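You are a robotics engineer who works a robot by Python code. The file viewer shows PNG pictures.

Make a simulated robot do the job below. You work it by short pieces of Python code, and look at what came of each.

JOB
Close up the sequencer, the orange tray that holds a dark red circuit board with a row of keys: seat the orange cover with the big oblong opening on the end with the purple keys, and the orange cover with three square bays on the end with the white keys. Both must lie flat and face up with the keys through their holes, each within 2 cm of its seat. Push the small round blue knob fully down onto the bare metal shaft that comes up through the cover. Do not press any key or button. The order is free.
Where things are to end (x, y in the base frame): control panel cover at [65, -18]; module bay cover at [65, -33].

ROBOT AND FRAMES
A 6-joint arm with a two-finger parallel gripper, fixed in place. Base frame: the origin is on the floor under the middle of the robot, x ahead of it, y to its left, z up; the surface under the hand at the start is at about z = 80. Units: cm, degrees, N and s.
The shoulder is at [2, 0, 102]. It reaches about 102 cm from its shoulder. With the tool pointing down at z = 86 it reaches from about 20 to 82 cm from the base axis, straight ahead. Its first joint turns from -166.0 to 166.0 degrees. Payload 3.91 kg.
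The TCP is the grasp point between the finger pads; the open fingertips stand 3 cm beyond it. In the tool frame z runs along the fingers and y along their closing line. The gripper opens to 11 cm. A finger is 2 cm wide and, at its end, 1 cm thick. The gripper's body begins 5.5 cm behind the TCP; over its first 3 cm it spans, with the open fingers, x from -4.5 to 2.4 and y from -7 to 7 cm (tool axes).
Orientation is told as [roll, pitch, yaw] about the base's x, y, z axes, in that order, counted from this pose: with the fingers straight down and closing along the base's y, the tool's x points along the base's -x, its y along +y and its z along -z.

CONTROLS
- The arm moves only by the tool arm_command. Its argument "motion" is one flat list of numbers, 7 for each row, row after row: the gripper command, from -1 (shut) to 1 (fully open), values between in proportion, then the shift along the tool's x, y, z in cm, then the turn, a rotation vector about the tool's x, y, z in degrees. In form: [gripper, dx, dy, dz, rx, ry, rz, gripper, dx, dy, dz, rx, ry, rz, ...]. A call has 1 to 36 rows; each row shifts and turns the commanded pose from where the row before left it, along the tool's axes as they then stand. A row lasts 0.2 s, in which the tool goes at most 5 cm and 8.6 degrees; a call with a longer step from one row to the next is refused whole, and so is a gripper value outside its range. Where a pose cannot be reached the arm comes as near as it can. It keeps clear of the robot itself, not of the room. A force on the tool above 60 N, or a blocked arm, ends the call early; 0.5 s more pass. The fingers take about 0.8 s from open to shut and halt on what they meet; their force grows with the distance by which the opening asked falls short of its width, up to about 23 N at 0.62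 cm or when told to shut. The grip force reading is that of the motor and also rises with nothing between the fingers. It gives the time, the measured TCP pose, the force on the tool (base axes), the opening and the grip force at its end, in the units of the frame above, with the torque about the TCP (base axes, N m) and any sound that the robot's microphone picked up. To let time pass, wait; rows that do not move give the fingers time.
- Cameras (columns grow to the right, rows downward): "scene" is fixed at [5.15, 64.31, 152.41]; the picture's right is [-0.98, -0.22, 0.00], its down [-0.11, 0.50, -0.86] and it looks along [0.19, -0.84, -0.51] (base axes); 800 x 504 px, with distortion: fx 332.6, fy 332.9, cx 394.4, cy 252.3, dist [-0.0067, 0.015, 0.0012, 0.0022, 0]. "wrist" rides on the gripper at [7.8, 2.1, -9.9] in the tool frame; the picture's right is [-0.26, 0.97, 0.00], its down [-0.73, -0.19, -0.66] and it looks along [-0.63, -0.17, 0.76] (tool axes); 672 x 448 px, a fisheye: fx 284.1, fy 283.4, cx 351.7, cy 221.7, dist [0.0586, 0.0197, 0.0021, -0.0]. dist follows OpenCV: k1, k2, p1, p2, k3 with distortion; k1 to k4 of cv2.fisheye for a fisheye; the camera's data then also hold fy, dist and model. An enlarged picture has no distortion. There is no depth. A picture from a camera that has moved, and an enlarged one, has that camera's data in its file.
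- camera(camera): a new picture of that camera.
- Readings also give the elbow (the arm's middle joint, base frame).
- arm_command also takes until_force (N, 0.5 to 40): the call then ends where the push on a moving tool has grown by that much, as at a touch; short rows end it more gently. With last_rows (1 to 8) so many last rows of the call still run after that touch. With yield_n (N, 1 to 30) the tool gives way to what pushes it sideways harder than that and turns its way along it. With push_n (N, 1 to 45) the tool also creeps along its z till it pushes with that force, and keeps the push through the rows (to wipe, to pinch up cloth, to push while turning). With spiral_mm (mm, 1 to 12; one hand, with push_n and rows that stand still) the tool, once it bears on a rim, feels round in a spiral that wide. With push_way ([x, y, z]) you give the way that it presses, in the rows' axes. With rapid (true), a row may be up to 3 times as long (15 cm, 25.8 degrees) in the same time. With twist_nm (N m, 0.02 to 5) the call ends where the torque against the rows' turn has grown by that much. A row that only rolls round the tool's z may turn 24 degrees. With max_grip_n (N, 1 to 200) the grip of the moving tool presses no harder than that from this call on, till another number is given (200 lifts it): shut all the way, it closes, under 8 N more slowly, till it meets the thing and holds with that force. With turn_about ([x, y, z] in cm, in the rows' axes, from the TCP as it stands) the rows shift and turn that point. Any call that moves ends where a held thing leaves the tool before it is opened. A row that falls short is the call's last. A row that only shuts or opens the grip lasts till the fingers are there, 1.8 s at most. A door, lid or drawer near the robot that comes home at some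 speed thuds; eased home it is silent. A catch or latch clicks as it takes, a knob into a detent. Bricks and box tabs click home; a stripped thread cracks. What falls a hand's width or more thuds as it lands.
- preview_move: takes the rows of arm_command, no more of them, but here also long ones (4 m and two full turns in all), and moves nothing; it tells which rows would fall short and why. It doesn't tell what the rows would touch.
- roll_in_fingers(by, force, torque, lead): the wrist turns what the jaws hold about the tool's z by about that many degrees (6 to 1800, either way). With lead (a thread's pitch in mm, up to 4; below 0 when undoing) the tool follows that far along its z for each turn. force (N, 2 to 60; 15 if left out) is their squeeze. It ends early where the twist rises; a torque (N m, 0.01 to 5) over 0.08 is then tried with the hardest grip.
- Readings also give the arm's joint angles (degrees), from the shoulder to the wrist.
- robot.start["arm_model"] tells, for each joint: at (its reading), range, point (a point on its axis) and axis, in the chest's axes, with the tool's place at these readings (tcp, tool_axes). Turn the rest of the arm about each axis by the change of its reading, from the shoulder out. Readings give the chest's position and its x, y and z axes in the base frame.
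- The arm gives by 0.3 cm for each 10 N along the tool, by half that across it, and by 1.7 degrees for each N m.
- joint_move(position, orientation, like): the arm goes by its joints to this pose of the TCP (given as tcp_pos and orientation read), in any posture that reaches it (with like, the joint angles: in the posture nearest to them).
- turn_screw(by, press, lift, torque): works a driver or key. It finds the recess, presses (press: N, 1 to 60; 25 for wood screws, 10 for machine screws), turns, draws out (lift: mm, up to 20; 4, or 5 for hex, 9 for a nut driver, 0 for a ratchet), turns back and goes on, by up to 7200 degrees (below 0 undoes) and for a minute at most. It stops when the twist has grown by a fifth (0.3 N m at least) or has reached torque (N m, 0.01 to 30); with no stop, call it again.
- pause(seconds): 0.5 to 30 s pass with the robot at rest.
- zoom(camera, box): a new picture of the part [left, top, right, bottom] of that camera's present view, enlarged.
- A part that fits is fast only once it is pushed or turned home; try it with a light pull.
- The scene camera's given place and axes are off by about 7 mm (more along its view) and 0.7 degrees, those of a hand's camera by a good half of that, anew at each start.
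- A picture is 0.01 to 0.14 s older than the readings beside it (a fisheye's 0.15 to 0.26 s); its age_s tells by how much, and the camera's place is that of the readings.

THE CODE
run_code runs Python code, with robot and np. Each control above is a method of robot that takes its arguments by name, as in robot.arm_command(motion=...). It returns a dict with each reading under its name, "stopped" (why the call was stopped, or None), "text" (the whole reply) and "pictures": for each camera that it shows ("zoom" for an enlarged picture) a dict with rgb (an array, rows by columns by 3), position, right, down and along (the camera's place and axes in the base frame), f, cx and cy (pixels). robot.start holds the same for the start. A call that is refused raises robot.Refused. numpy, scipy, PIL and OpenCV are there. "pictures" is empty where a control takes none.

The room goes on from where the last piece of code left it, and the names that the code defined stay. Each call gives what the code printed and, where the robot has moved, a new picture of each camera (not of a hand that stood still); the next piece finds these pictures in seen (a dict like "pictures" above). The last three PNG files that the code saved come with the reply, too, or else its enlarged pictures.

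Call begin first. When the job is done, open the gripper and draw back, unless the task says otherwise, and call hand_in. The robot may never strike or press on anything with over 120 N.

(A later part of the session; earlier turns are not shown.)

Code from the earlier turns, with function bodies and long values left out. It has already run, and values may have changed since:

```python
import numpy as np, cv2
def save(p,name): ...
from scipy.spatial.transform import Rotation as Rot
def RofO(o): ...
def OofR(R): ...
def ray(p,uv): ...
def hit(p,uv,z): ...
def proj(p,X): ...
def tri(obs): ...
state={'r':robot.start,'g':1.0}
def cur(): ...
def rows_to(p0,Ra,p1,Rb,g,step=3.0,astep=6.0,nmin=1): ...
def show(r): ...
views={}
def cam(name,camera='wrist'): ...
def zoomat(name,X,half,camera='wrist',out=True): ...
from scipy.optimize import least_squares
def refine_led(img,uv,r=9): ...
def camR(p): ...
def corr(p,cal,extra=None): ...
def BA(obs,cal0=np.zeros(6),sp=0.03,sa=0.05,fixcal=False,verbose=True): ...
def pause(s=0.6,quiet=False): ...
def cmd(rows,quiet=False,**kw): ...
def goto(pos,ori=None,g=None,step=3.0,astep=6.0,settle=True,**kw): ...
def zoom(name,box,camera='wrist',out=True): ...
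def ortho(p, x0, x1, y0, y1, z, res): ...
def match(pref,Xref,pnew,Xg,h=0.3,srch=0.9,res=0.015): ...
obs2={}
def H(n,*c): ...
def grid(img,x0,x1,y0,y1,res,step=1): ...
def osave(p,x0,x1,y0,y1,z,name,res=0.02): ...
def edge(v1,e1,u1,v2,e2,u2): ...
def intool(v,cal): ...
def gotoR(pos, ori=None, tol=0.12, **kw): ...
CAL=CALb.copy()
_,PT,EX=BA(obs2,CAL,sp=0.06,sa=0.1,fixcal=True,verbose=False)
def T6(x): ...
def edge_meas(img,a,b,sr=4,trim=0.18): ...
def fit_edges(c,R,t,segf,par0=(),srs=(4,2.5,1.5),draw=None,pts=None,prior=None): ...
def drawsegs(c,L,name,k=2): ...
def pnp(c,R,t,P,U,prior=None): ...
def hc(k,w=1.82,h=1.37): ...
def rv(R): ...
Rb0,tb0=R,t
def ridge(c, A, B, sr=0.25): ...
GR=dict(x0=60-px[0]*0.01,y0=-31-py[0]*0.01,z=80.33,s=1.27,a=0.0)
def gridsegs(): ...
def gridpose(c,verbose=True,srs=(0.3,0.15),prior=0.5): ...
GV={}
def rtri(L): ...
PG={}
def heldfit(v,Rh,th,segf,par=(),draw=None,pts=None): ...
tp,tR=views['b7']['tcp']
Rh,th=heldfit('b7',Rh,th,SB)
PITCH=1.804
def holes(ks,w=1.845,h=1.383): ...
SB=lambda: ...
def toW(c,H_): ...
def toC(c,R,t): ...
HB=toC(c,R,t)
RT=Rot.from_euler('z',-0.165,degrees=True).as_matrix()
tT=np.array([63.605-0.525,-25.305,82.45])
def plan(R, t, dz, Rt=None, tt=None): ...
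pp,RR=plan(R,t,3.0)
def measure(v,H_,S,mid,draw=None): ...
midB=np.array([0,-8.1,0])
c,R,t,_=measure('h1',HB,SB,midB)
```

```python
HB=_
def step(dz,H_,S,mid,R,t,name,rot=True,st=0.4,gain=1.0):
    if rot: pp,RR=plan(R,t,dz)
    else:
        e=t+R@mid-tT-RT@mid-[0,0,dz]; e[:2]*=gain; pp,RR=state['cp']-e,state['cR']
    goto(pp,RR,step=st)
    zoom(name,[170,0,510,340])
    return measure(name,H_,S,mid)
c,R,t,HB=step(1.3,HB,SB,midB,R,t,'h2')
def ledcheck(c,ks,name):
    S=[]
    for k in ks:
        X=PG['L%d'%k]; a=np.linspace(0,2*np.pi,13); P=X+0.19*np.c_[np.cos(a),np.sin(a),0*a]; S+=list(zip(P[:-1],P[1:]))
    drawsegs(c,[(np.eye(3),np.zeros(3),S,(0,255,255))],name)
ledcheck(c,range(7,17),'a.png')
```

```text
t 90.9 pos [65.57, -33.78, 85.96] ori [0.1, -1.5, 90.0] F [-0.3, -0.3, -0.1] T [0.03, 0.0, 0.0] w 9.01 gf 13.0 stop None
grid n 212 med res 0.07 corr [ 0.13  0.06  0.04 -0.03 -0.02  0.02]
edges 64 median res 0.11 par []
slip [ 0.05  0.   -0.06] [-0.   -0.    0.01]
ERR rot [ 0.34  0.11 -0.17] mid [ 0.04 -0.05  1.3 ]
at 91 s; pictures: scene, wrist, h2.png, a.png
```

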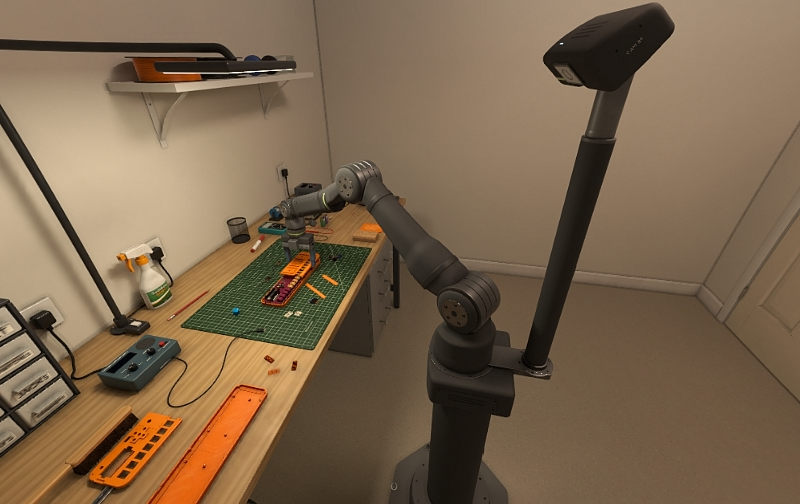

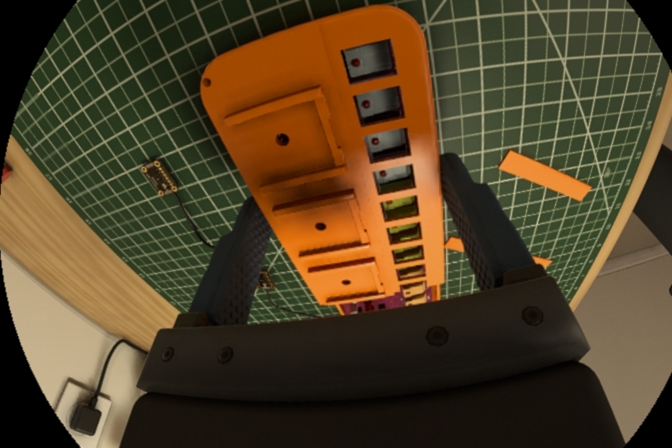

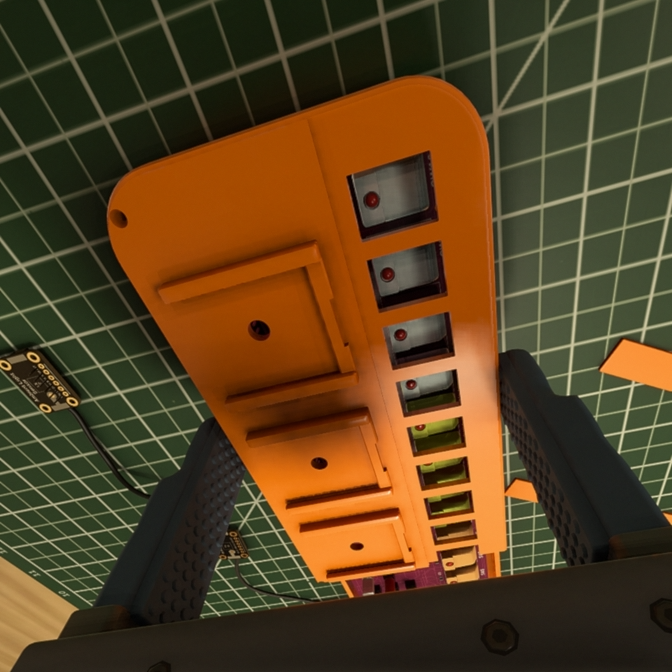

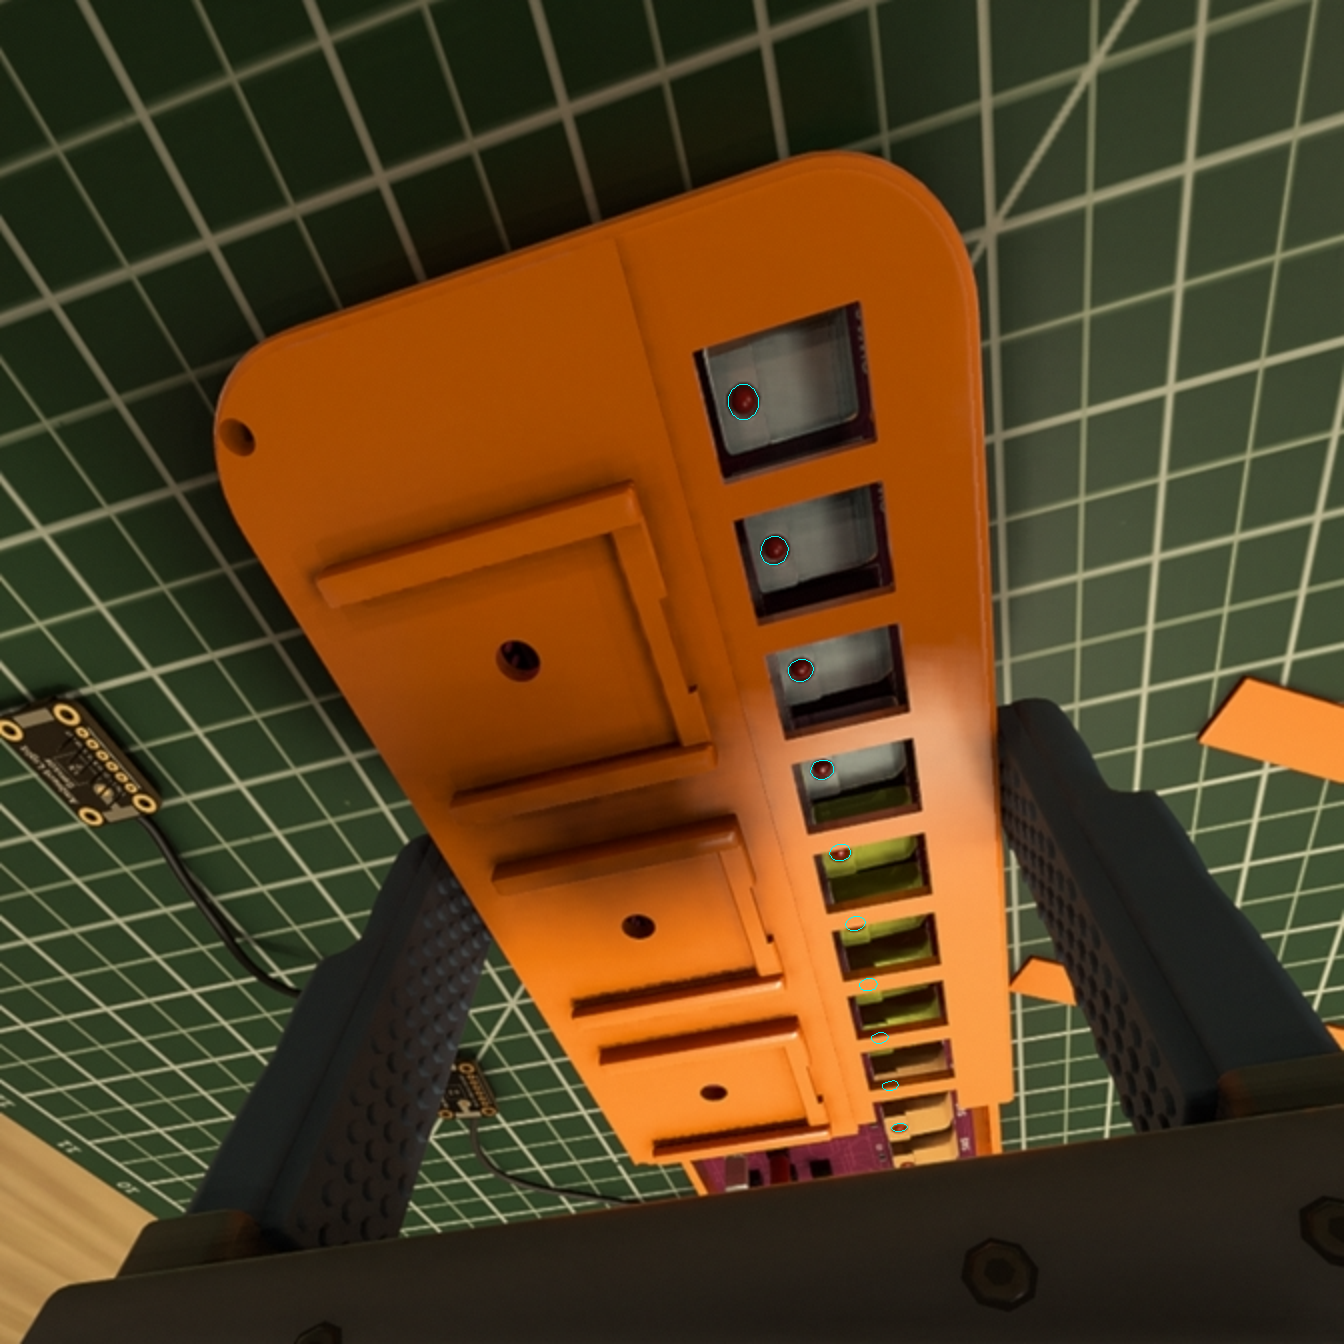

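```python
c,R,t,HB=step(1.05,HB,SB,midB,R,t,'h3',st=0.1)
c,R,t,HB=step(0.85,HB,SB,midB,R,t,'h4',rot=False,st=0.1)
```

```text
t 92.6 pos [65.41, -33.65, 85.7] ori [0.1, -1.4, 90.2] F [-0.2, -0.8, -1.7] T [0.01, -0.01, 0.0] w 9.01 gf 14.1 stop None
grid n 212 med res 0.07 corr [-0.15 -0.02  0.09  0.05  0.01  0.05]
edges 64 median res 0.1 par []
slip [-0.06  0.15  0.  ] [-0.    0.   -0.01]
ERR rot [0.02 0.22 0.13] mid [-0.04  0.03  1.11]
t 94.0 pos [65.33, -33.71, 85.54] ori [0.1, -1.4, 90.2] F [0.2, -0.7, -1.2] T [0.01, 0.0, -0.01] w 9.01 gf 13.1 stop None
grid n 203 med res 0.08 corr [-0.04 -0.02 -0.01  0.16 -0.02 -0.03]
edges 64 median res 0.07 par []
slip [ 0.04 -0.14  0.  ] [-0.   -0.    0.01]
ERR rot [0.05 0.08 0.14] mid [-0.01 -0.06  0.86]
at 94 s; pictures: scene, wrist, h3.png, h4.png
```

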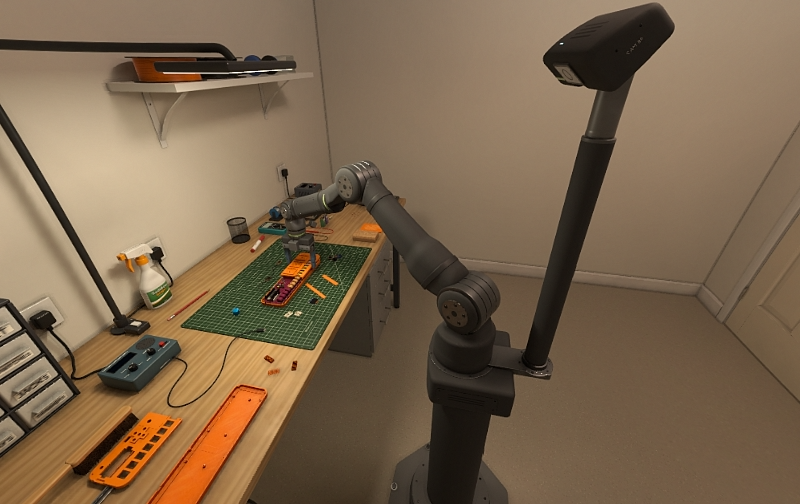

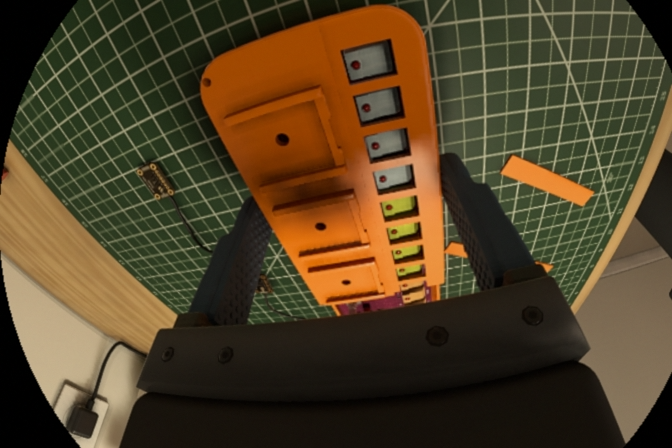

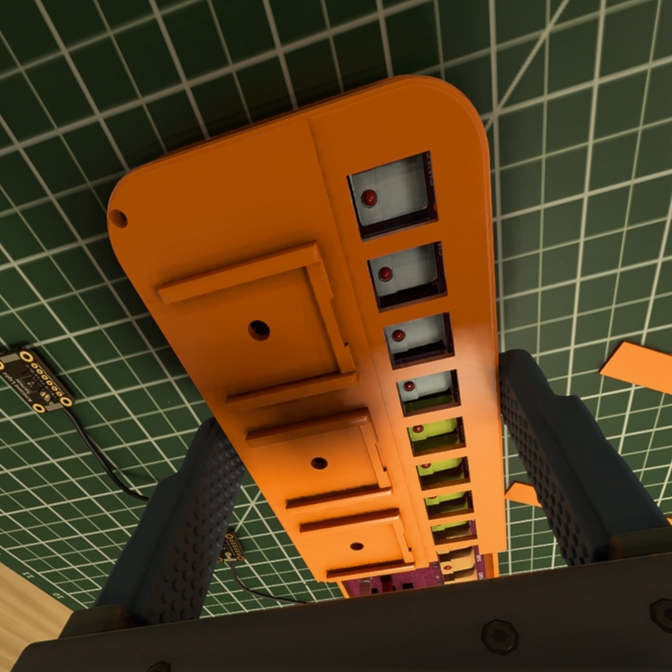

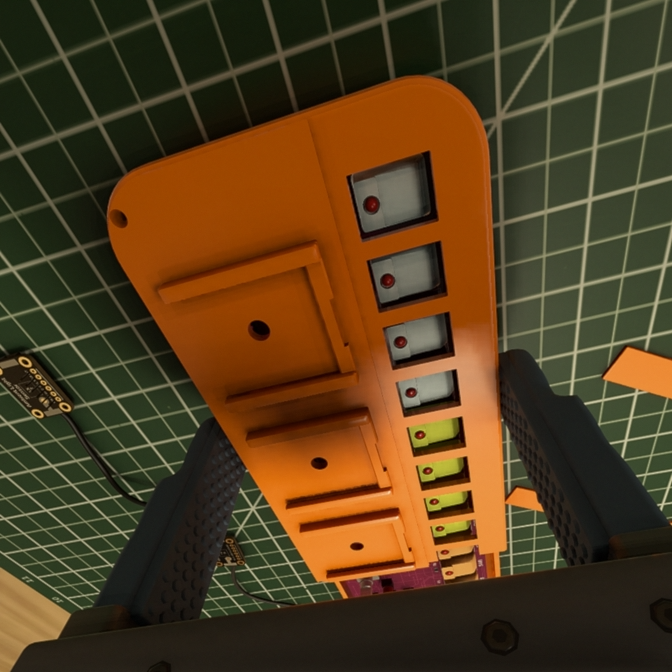

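```python
def nudge(d,name,H_,S,mid,st=0.05):
    goto(state['cp']+np.array(d,float),state['cR'],step=st)
    zoom(name,[170,0,510,340],out=False)
    return measure(name,H_,S,mid)
c,R,t,HB=nudge([0.005,0.025,-0.08],'h5',HB,SB,midB)
zoom('h5z',[320,20,440,140])
pause(3)
```

```text
t 95.2 pos [65.41, -33.69, 85.34] ori [0.1, -1.4, 90.2] F [0.2, -0.5, -0.1] T [0.01, 0.0, -0.01] w 9.01 gf 13.8 stop None
grid n 197 med res 0.08 corr [-0.02 -0.06 -0.    0.01  0.03  0.06]
edges 64 median res 0.1 par []
slip [-0.    0.09 -0.02] [-0.   -0.    0.01]
ERR rot [0.06 0.18 0.11] mid [-0.01 -0.06  0.74]
t 98.2 pos [65.42, -33.69, 85.34] ori [0.1, -1.4, 90.2] F [-1.0, 0.9, -0.1] T [0.01, -0.03, 0.0] w 9.01 gf 13.5 stop None
at 98 s; pictures: scene, wrist, h5z.png
```

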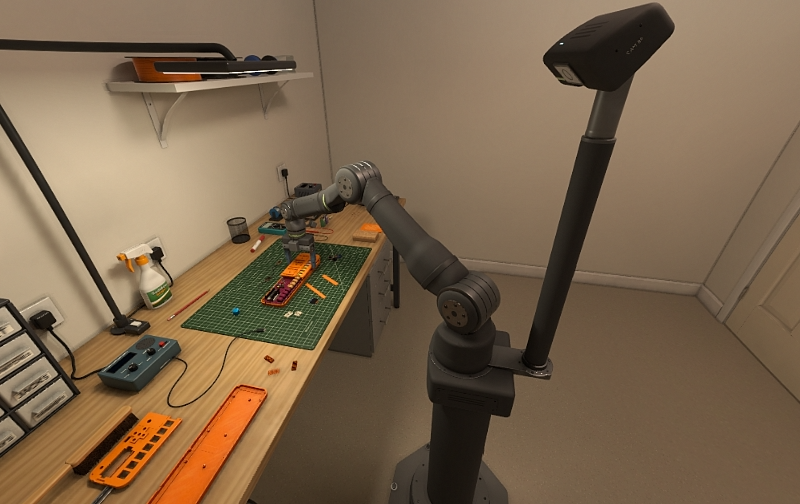

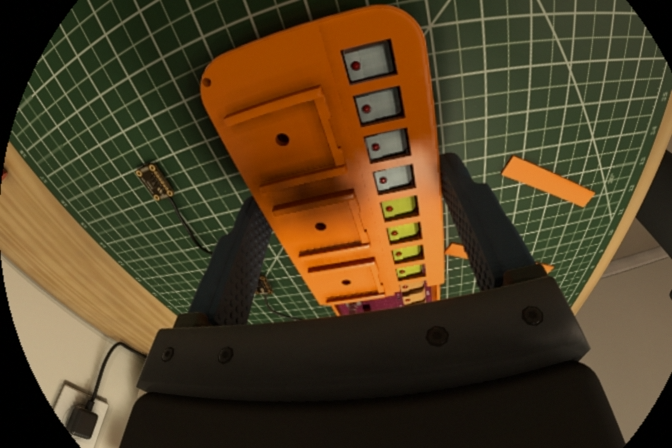

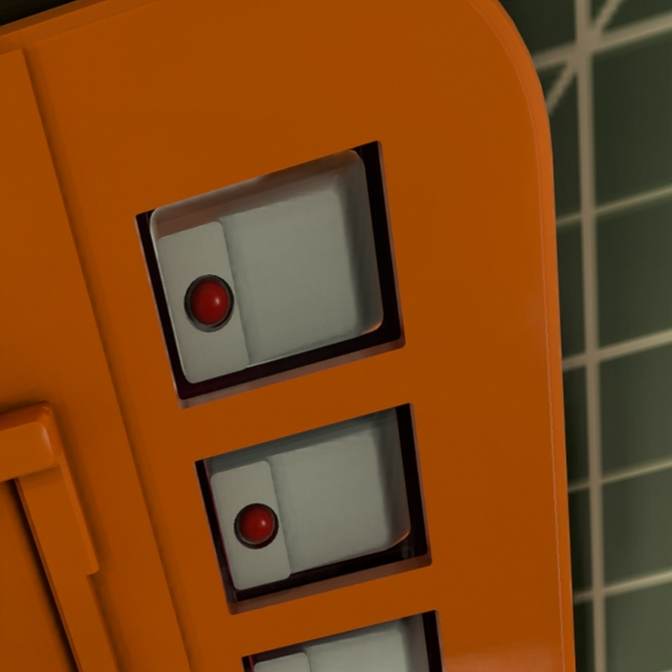

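```python
c,R,t,HB=nudge([0.0,0.03,-0.02],'h6',HB,SB,midB)
```

```text
t 99.6 pos [65.37, -33.7, 85.41] ori [0.1, -1.4, 90.2] F [0.2, 0.4, 0.2] T [0.0, -0.01, 0.0] w 9.01 gf 13.7 stop None
grid n 201 med res 0.08 corr [-0.18 -0.1   0.07  0.02  0.09  0.01]
edges 63 median res 0.08 par []
slip [-0.03 -0.08  0.03] [-0.    0.   -0.01]
ERR rot [0.02 0.1  0.14] mid [0.02 0.02 0.79]
at 100 s; pictures: scene, wrist, 179_zoom.png
```

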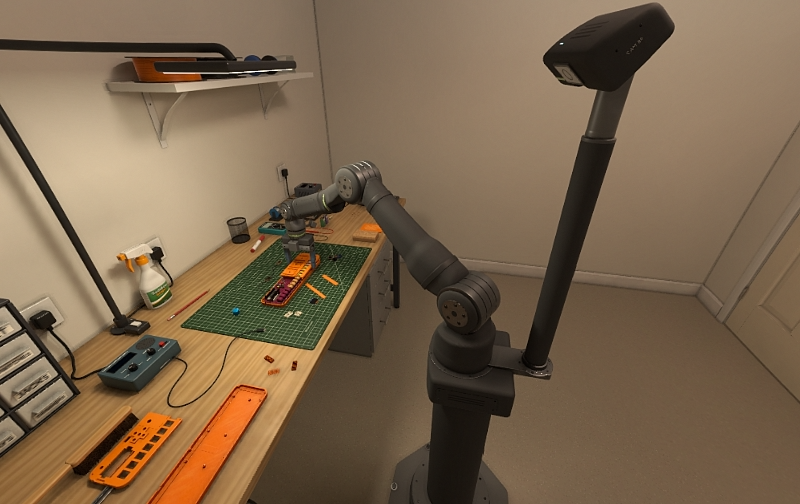

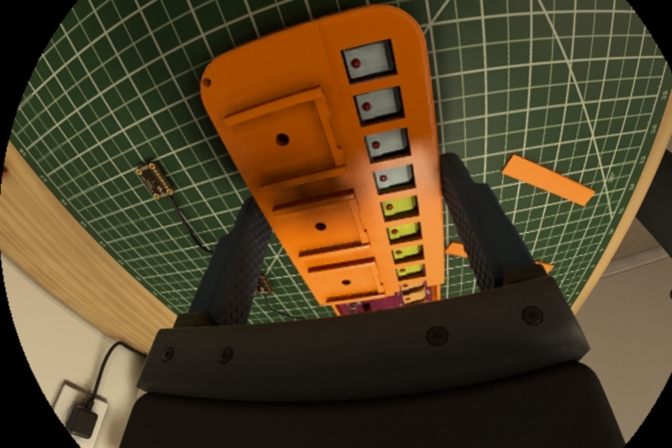

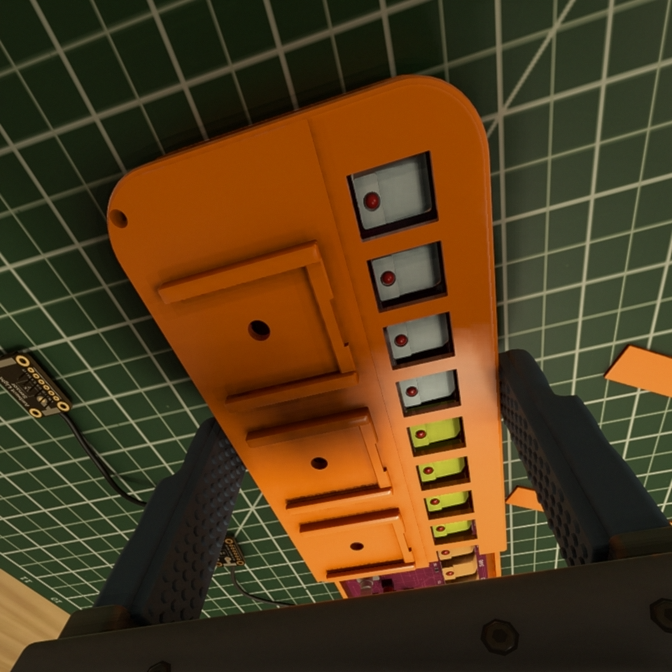

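```python
def err(R,t,mid): return t+R@mid-tT-RT@mid
c,R,t,HB=nudge([0.005,0.025,-0.12],'h7',HB,SB,midB)
for i in range(3):
    e=err(R,t,midB)
    if max(abs(e[0]),abs(e[1]))>0.045: break
    c,R,t,HB=nudge([-0.3*e[0],-0.3*e[1],-0.1],'h8',HB,SB,midB)
zoom('h8z',[320,20,440,140])
```

```text
t 100.9 pos [65.42, -33.56, 85.36] ori [0.1, -1.4, 90.2] F [0.1, 0.5, 0.4] T [0.02, -0.04, 0.02] w 9.01 gf 13.8 stop None
grid n 198 med res 0.09 corr [-0.01  0.02  0.09  0.11  0.1   0.02]
edges 64 median res 0.07 par []
slip [-0.02  0.21 -0.01] [ 0. -0.  0.]
ERR rot [0.01 0.3  0.13] mid [0.02 0.03 0.67]
t 102.3 pos [65.4, -33.6, 85.23] ori [0.1, -1.4, 90.2] F [-0.1, -0.6, -0.4] T [-0.04, -0.03, 0.03] w 9.01 gf 13.7 stop None
grid n 189 med res 0.09 corr [-0.12 -0.06 -0.12  0.02 -0.02 -0.07]
edges 64 median res 0.07 par []
slip [-0.   -0.35 -0.02] [ 0. -0.  0.]
ERR rot [ 0.   -0.05  0.1 ] mid [0.02 0.03 0.55]
t 103.8 pos [65.46, -33.7, 85.09] ori [0.1, -1.4, 90.2] F [-0.4, 0.1, 0.4] T [0.01, 0.0, 0.02] w 9.01 gf 13.6 stop None
grid n 190 med res 0.09 corr [-0.03  0.05  0.11  0.13  0.02 -0.1 ]
edges 64 median res 0.08 par []
slip [-0.05  0.18  0.01] [ 0.  0. -0.]
ERR rot [-0.04  0.13  0.11] mid [0.03 0.03 0.47]
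t 105.3 pos [65.36, -33.73, 84.97] ori [0.1, -1.4, 90.2] F [0.2, 0.7, 0.5] T [0.02, 0.0, 0.0] w 9.01 gf 13.4 stop None
grid n 181 med res 0.08 corr [ 0.   -0.08  0.03  0.07  0.02 -0.06]
edges 64 median res 0.1 par []
slip [ 0.05 -0.92 -0.01] [ 0.  0. -0.]
ERR rot [ 0.   -0.79  0.1 ] mid [0.03 0.03 0.36]
at 105 s; pictures: scene, wrist, h8z.png
```

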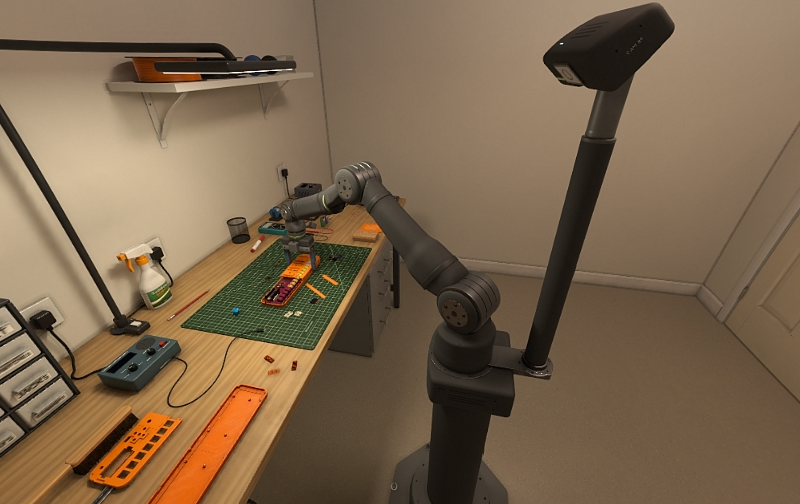

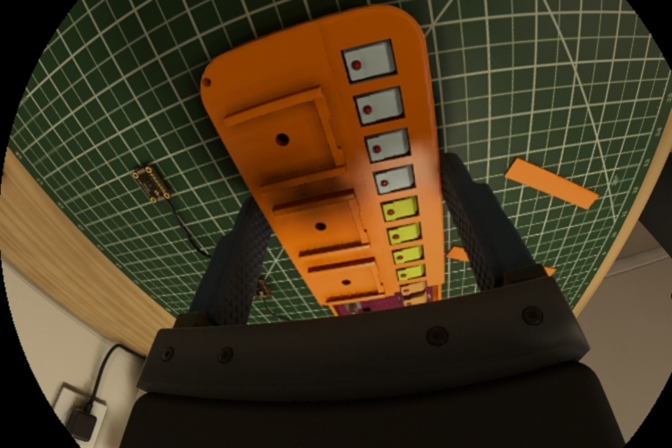

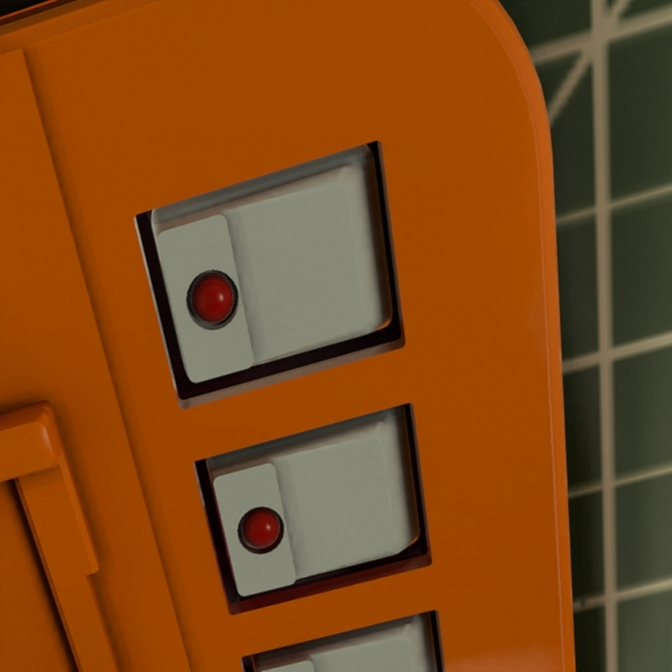

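```python
c,R,t,_=nudge([-0.012,-0.012,-0.12],'h9',HB,SB,midB)
c,R,t,_=nudge([-0.005,-0.005,-0.1],'h9',HB,SB,midB)
c,R,t,_=nudge([0,0,-0.1],'h9',HB,SB,midB)
zoom('h9z',[320,20,440,140])
zoomat('s2',[65,-32,82],35,camera='scene')
```

```text
t 106.8 pos [65.36, -33.73, 84.93] ori [0.1, -1.4, 90.2] F [0.5, 0.3, -1.0] T [0.01, 0.02, 0.03] w 9.01 gf 13.6 stop None
grid n 182 med res 0.09 corr [-0.   -0.08  0.03  0.07  0.02 -0.06]
edges 63 median res 0.11 par []
slip [ 0.06  0.18 -0.01] [0. 0. 0.]
ERR rot [ 0.06 -0.61  0.1 ] mid [0.03 0.04 0.32]
t 108.4 pos [65.42, -33.58, 84.7] ori [0.1, -1.4, 90.2] F [-0.5, 0.4, 0.2] T [0.0, 0.02, -0.01] w 9.01 gf 13.3 stop None
grid n 172 med res 0.08 corr [ 0.03 -0.03 -0.07  0.1   0.   -0.09]
edges 56 median res 0.21 par []
slip [-0.04  1.36  0.03] [ 0.01  0.01 -0.01]
ERR rot [-0.05  0.58  0.13] mid [0.03 0.03 0.12]
t 109.6 pos [65.42, -33.58, 84.7] ori [0.1, -1.4, 90.2] F [-0.1, 0.7, 0.2] T [-0.02, 0.04, 0.0] w 9.01 gf 13.2 stop None
grid n 174 med res 0.08 corr [ 0.03 -0.03 -0.07  0.1   0.   -0.09]
edges 56 median res 0.22 par []
slip [-0.04  1.34  0.02] [ 0.01  0.01 -0.01]
ERR rot [-0.05  0.56  0.13] mid [0.02 0.03 0.12]
at 110 s; pictures: scene, wrist, h9z.png, s2.png
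```

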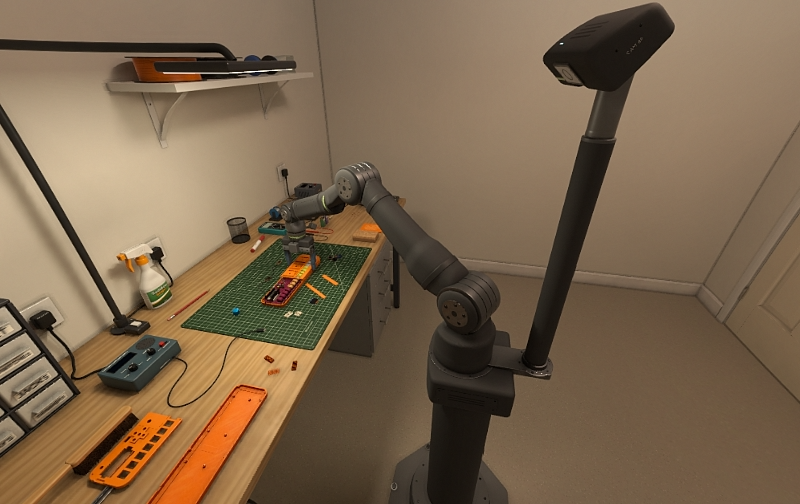

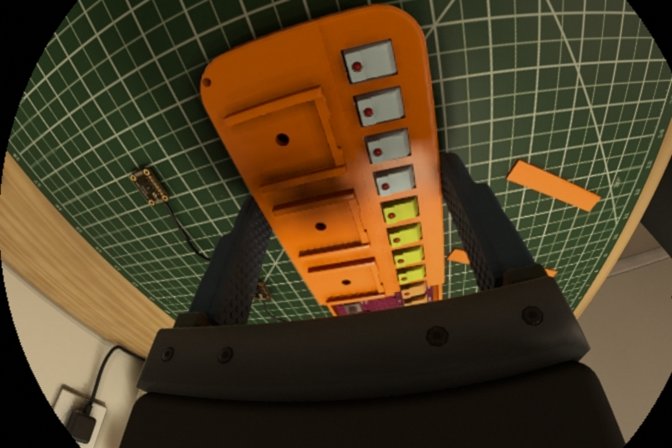

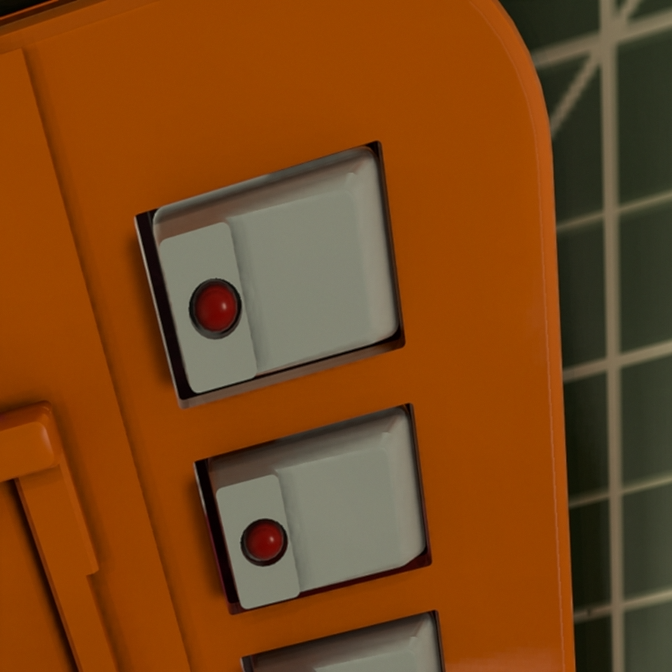

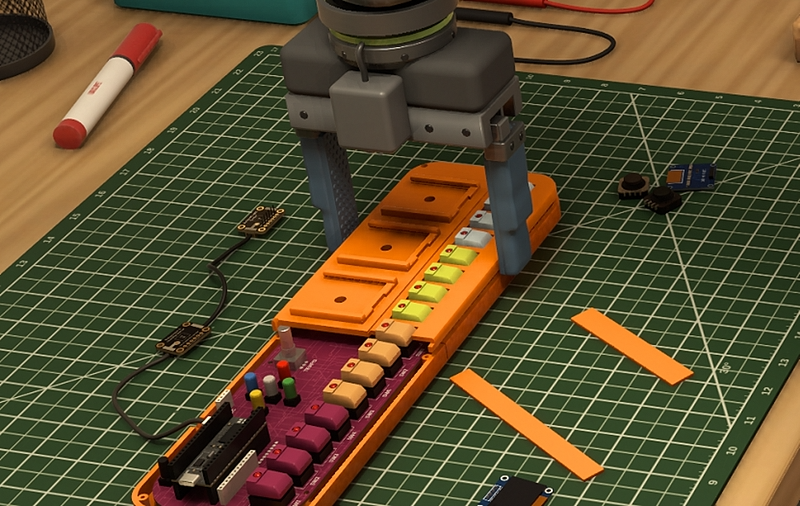

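```python
def down_rows(dz,n,g=None,extra=(0,0)):
    d=state['cR'].T@np.array([extra[0]/n,extra[1]/n,-dz/n]); return [[state['g'] if g is None else g,*d,0,0,0]]*n
cp0,cR0=state['cp'].copy(),state['cR'].copy()
r=cmd(down_rows(0.25,10),until_force=2.5)
pause(1.0)
zoom('h10',[170,0,510,340],out=False)
c,R,t,_=measure('h10',HB,SB,midB); print(toW(c,HB)[1]+toW(c,HB)[0]@midB-tT-RT@midB)
zoom('h10z',[320,20,440,140])
zoomat('s2',[65,-32,82],35,camera='scene')
```

```text
t 111.8 pos [65.42, -33.58, 84.69] ori [0.2, -1.4, 90.2] F [0.6, -0.4, 2.0] T [0.0, 0.03, 0.02] w 9.01 gf 13.4 stop stopped in row 9: the force on the tool changed by as much as was asked; the commanded pose now lies on the row's line, as far along as the tool got
t 112.8 pos [65.42, -33.58, 84.7] ori [0.1, -1.4, 90.2] F [0.0, 1.1, -0.6] T [0.01, 0.01, -0.04] w 9.01 gf 13.0 stop None
grid n 173 med res 0.09 corr [ 0.04 -0.03 -0.08  0.1   0.   -0.09]
edges 55 median res 0.21 par []
slip [0.   1.31 0.04] [ 0.01  0.   -0.  ]
ERR rot [-0.    0.57  0.13] mid [0.03 0.04 0.11]
[0.03 0.04 0.1 ]
at 113 s; pictures: scene, wrist, h10z.png, s2.png
```

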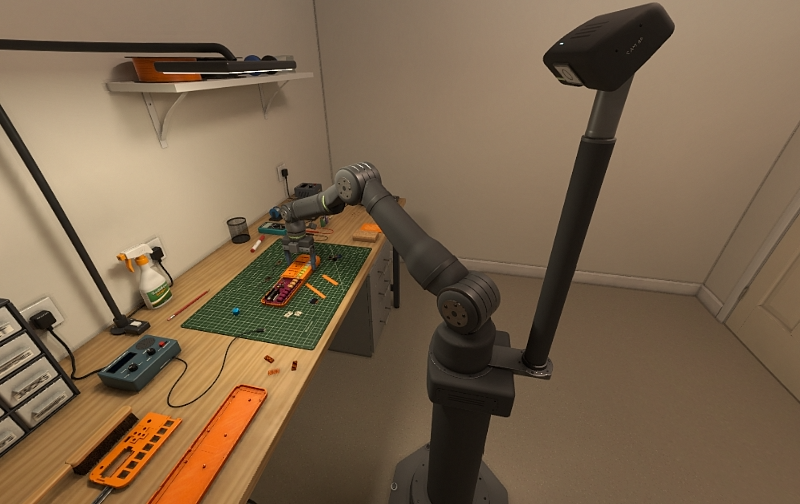

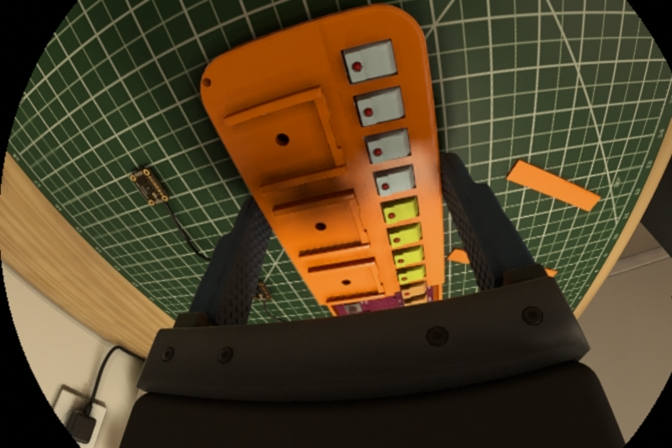

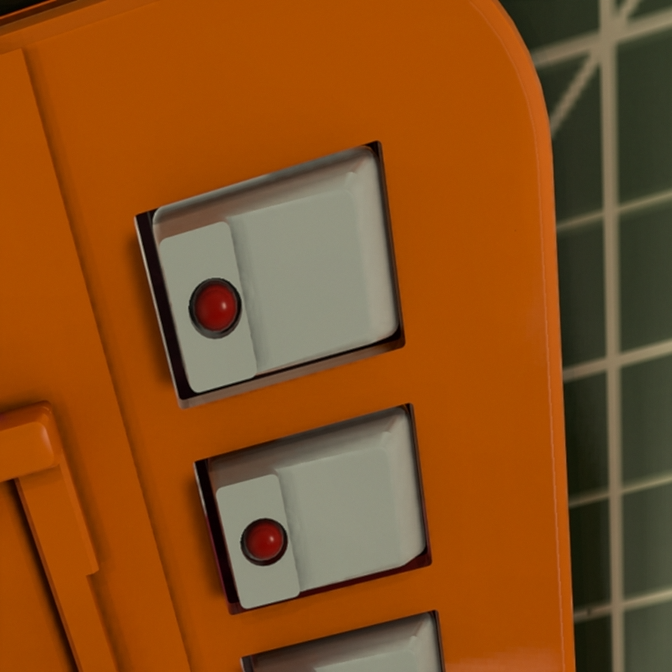

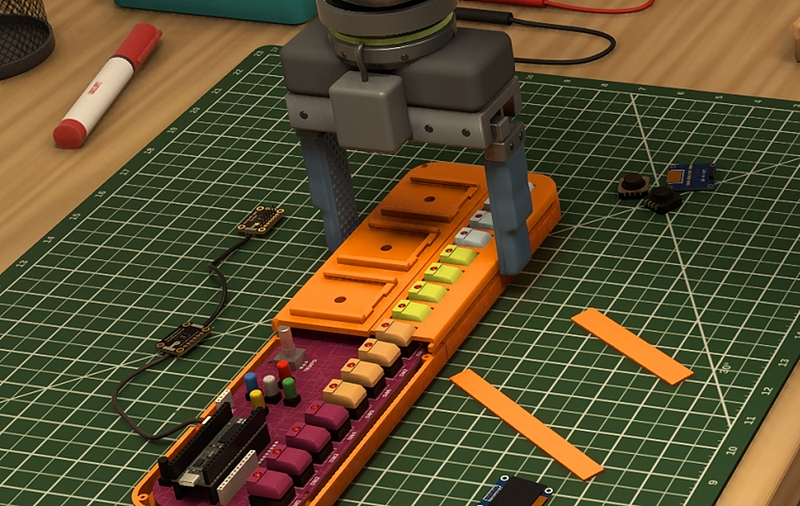

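```python
r=cmd([[0.85,0,0,0,0,0,0]]*4)
pause(0.6)
goto(state['cp']+[0,0,2.0],step=0.5)
goto([65.4,-31,89],[0,0,90],g=1.0)
zoom('v1',[190,0,490,300],out=True)
c=gridpose(corr(views['v1'],CAL),srs=(0.4,0.2,0.12))
R,t,_=fit_edges(c,RT,tT+[0.03,0.03,0.05],SB,srs=(2.5,1.5)); print(rv(R@RT.T),err(R,t,midB))
ledcheck(c,range(1,17),'a.png')
zoomat('s2',[65,-32,82],35,camera='scene')
```

```text
t 114.2 pos [65.42, -33.58, 84.7] ori [0.1, -1.4, 90.2] F [0.2, 0.0, 0.6] T [0.02, 0.02, 0.04] w 10.2 gf 0.0 stop None
t 114.8 pos [65.43, -33.58, 84.7] ori [0.1, -1.4, 90.2] F [-0.4, -0.7, 1.0] T [-0.01, 0.02, -0.02] w 10.2 gf 0.0 stop None
t 116.6 pos [65.51, -33.58, 86.61] ori [0.1, -1.4, 90.2] F [0.8, 0.0, -0.1] T [0.0, -0.01, -0.05] w 10.2 gf 0.0 stop None
t 118.3 pos [65.5, -31.08, 88.89] ori [-0.2, 0.1, 90.3] F [0.6, -0.7, -0.3] T [0.04, 0.0, -0.02] w 11.0 gf 0.1 stop None
grid n 367 med res 0.08 corr [-0.06 -0.1  -0.1   0.08  0.1   0.05]
edges 54 median res 0.25 par []
[ 0.38 -0.17  0.1 ] [ 0.03  0.02 -0.08]
at 118 s; pictures: scene, wrist, v1.png, a.png, s2.png
```

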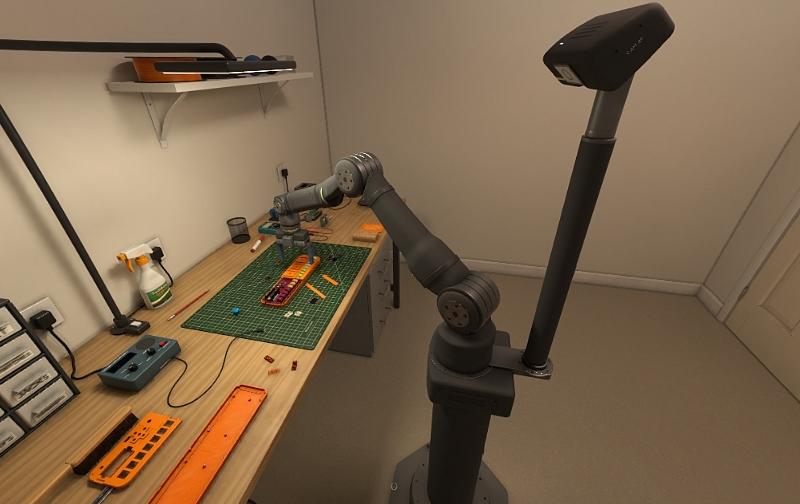

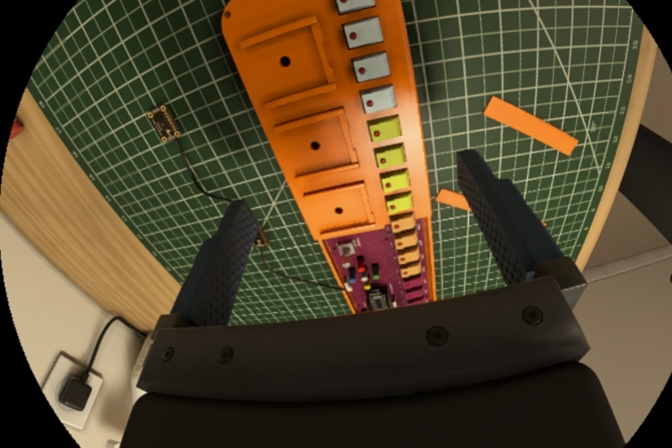

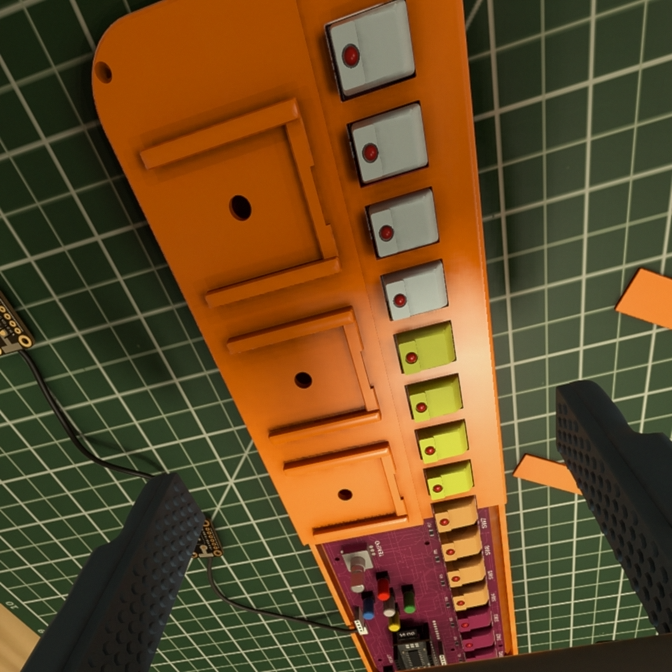

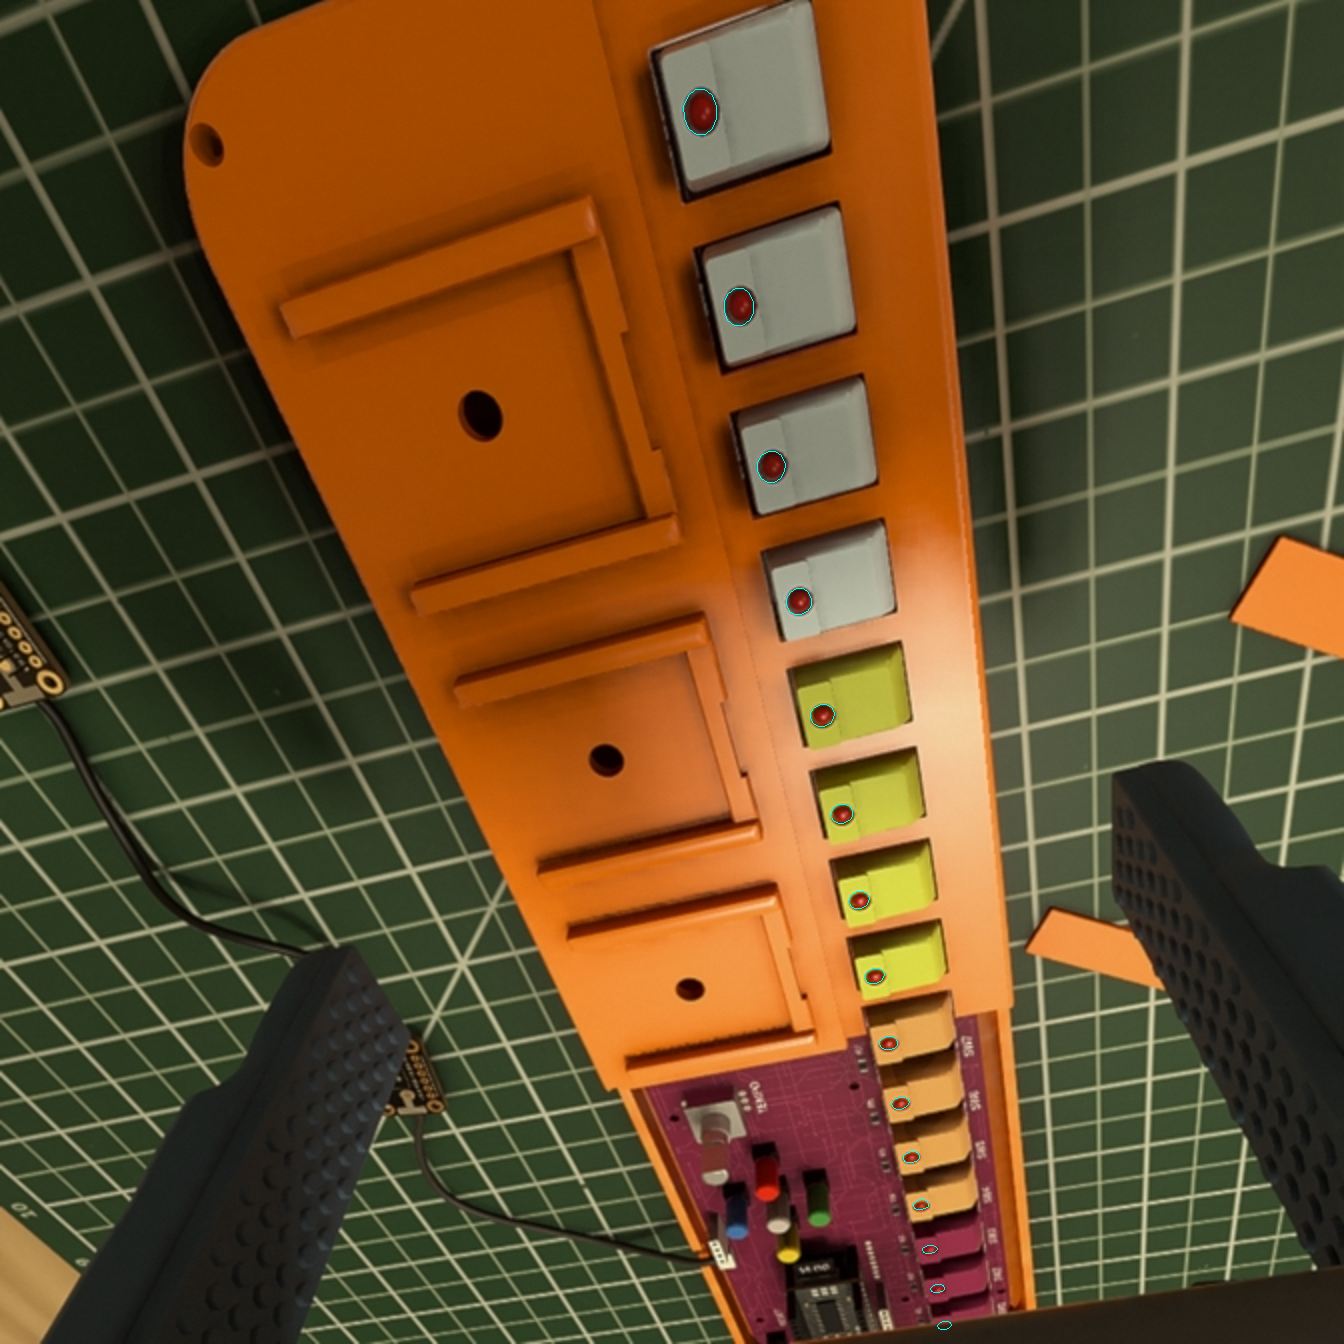

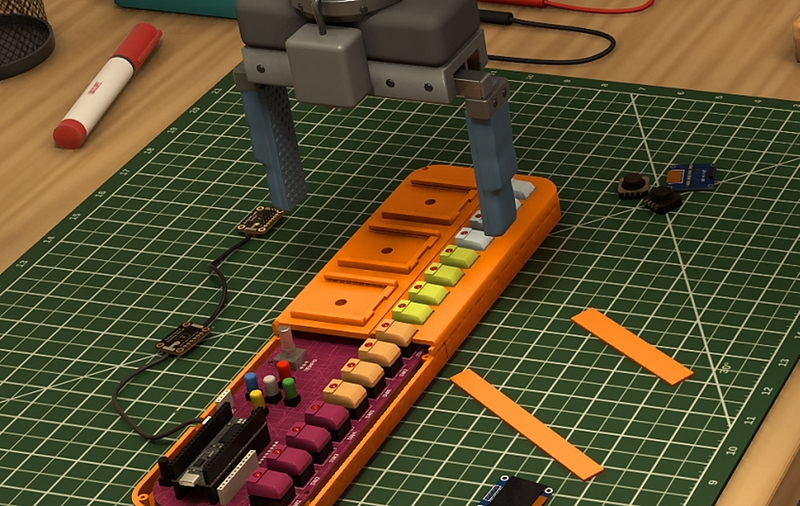

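```python
SH=np.array([67.92,-23.0,83.3])
def look(name,X,half=56):
    zoom(name+'w',[170,0,510,340],out=False)
    c=gridpose(corr(views[name+'w'],CAL),srs=(0.4,0.2,0.12)); GV[name+'w']=c
    u=proj(dict(c,f=284.1,fy=283.4,cx=351.7,cy=221.7,dist=np.array([0.0586,0.0197,0.0021,0]),model='fisheye'),X)[0]
    u=np.clip(u,[half,half],[672-half,448-half])
    p=zoom(name,[u[0]-half,u[1]-half,u[0]+half,u[1]+half]); q=dict(p)
    for k in ['position','right','down','along']: q[k]=c[k]
    GV[name]=q; return q
goto([68,-22,88.5],[0,0,90]); look('sh1',SH+[0,1.5,0])
goto([68,-22,88.5],[0,0,0]); look('sh2',SH+[0,1.5,0])
goto([68,-22,88.5],[0,0,-90]); look('sh3',SH+[0,1.0,0])
```

```text
t 120.3 pos [68.03, -21.95, 88.42] ori [-0.2, 0.0, 90.1] F [0.7, -0.7, -0.3] T [-0.01, -0.01, -0.01] w 11.0 gf 0.1 stop None
grid n 439 med res 0.07 corr [-0.03 -0.   -0.09  0.09  0.03  0.06]
t 124.4 pos [68.04, -22.05, 88.46] ori [-0.3, -0.3, -0.2] F [0.0, 0.5, -0.1] T [0.0, 0.0, 0.02] w 11.0 gf 0.0 stop None
grid n 362 med res 0.06 corr [ 0.    0.13 -0.11  0.02 -0.02 -0.02]
t 128.4 pos [68.04, -21.95, 88.46] ori [0.0, -0.2, -89.9] F [0.2, -0.1, -0.4] T [0.04, 0.02, 0.0] w 11.0 gf 0.0 stop None
grid n 434 med res 0.06 corr [ 0.09 -0.08  0.08 -0.03 -0.04 -0.  ]
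at 128 s; pictures: scene, wrist, sh1.png, sh2.png, sh3.png
```

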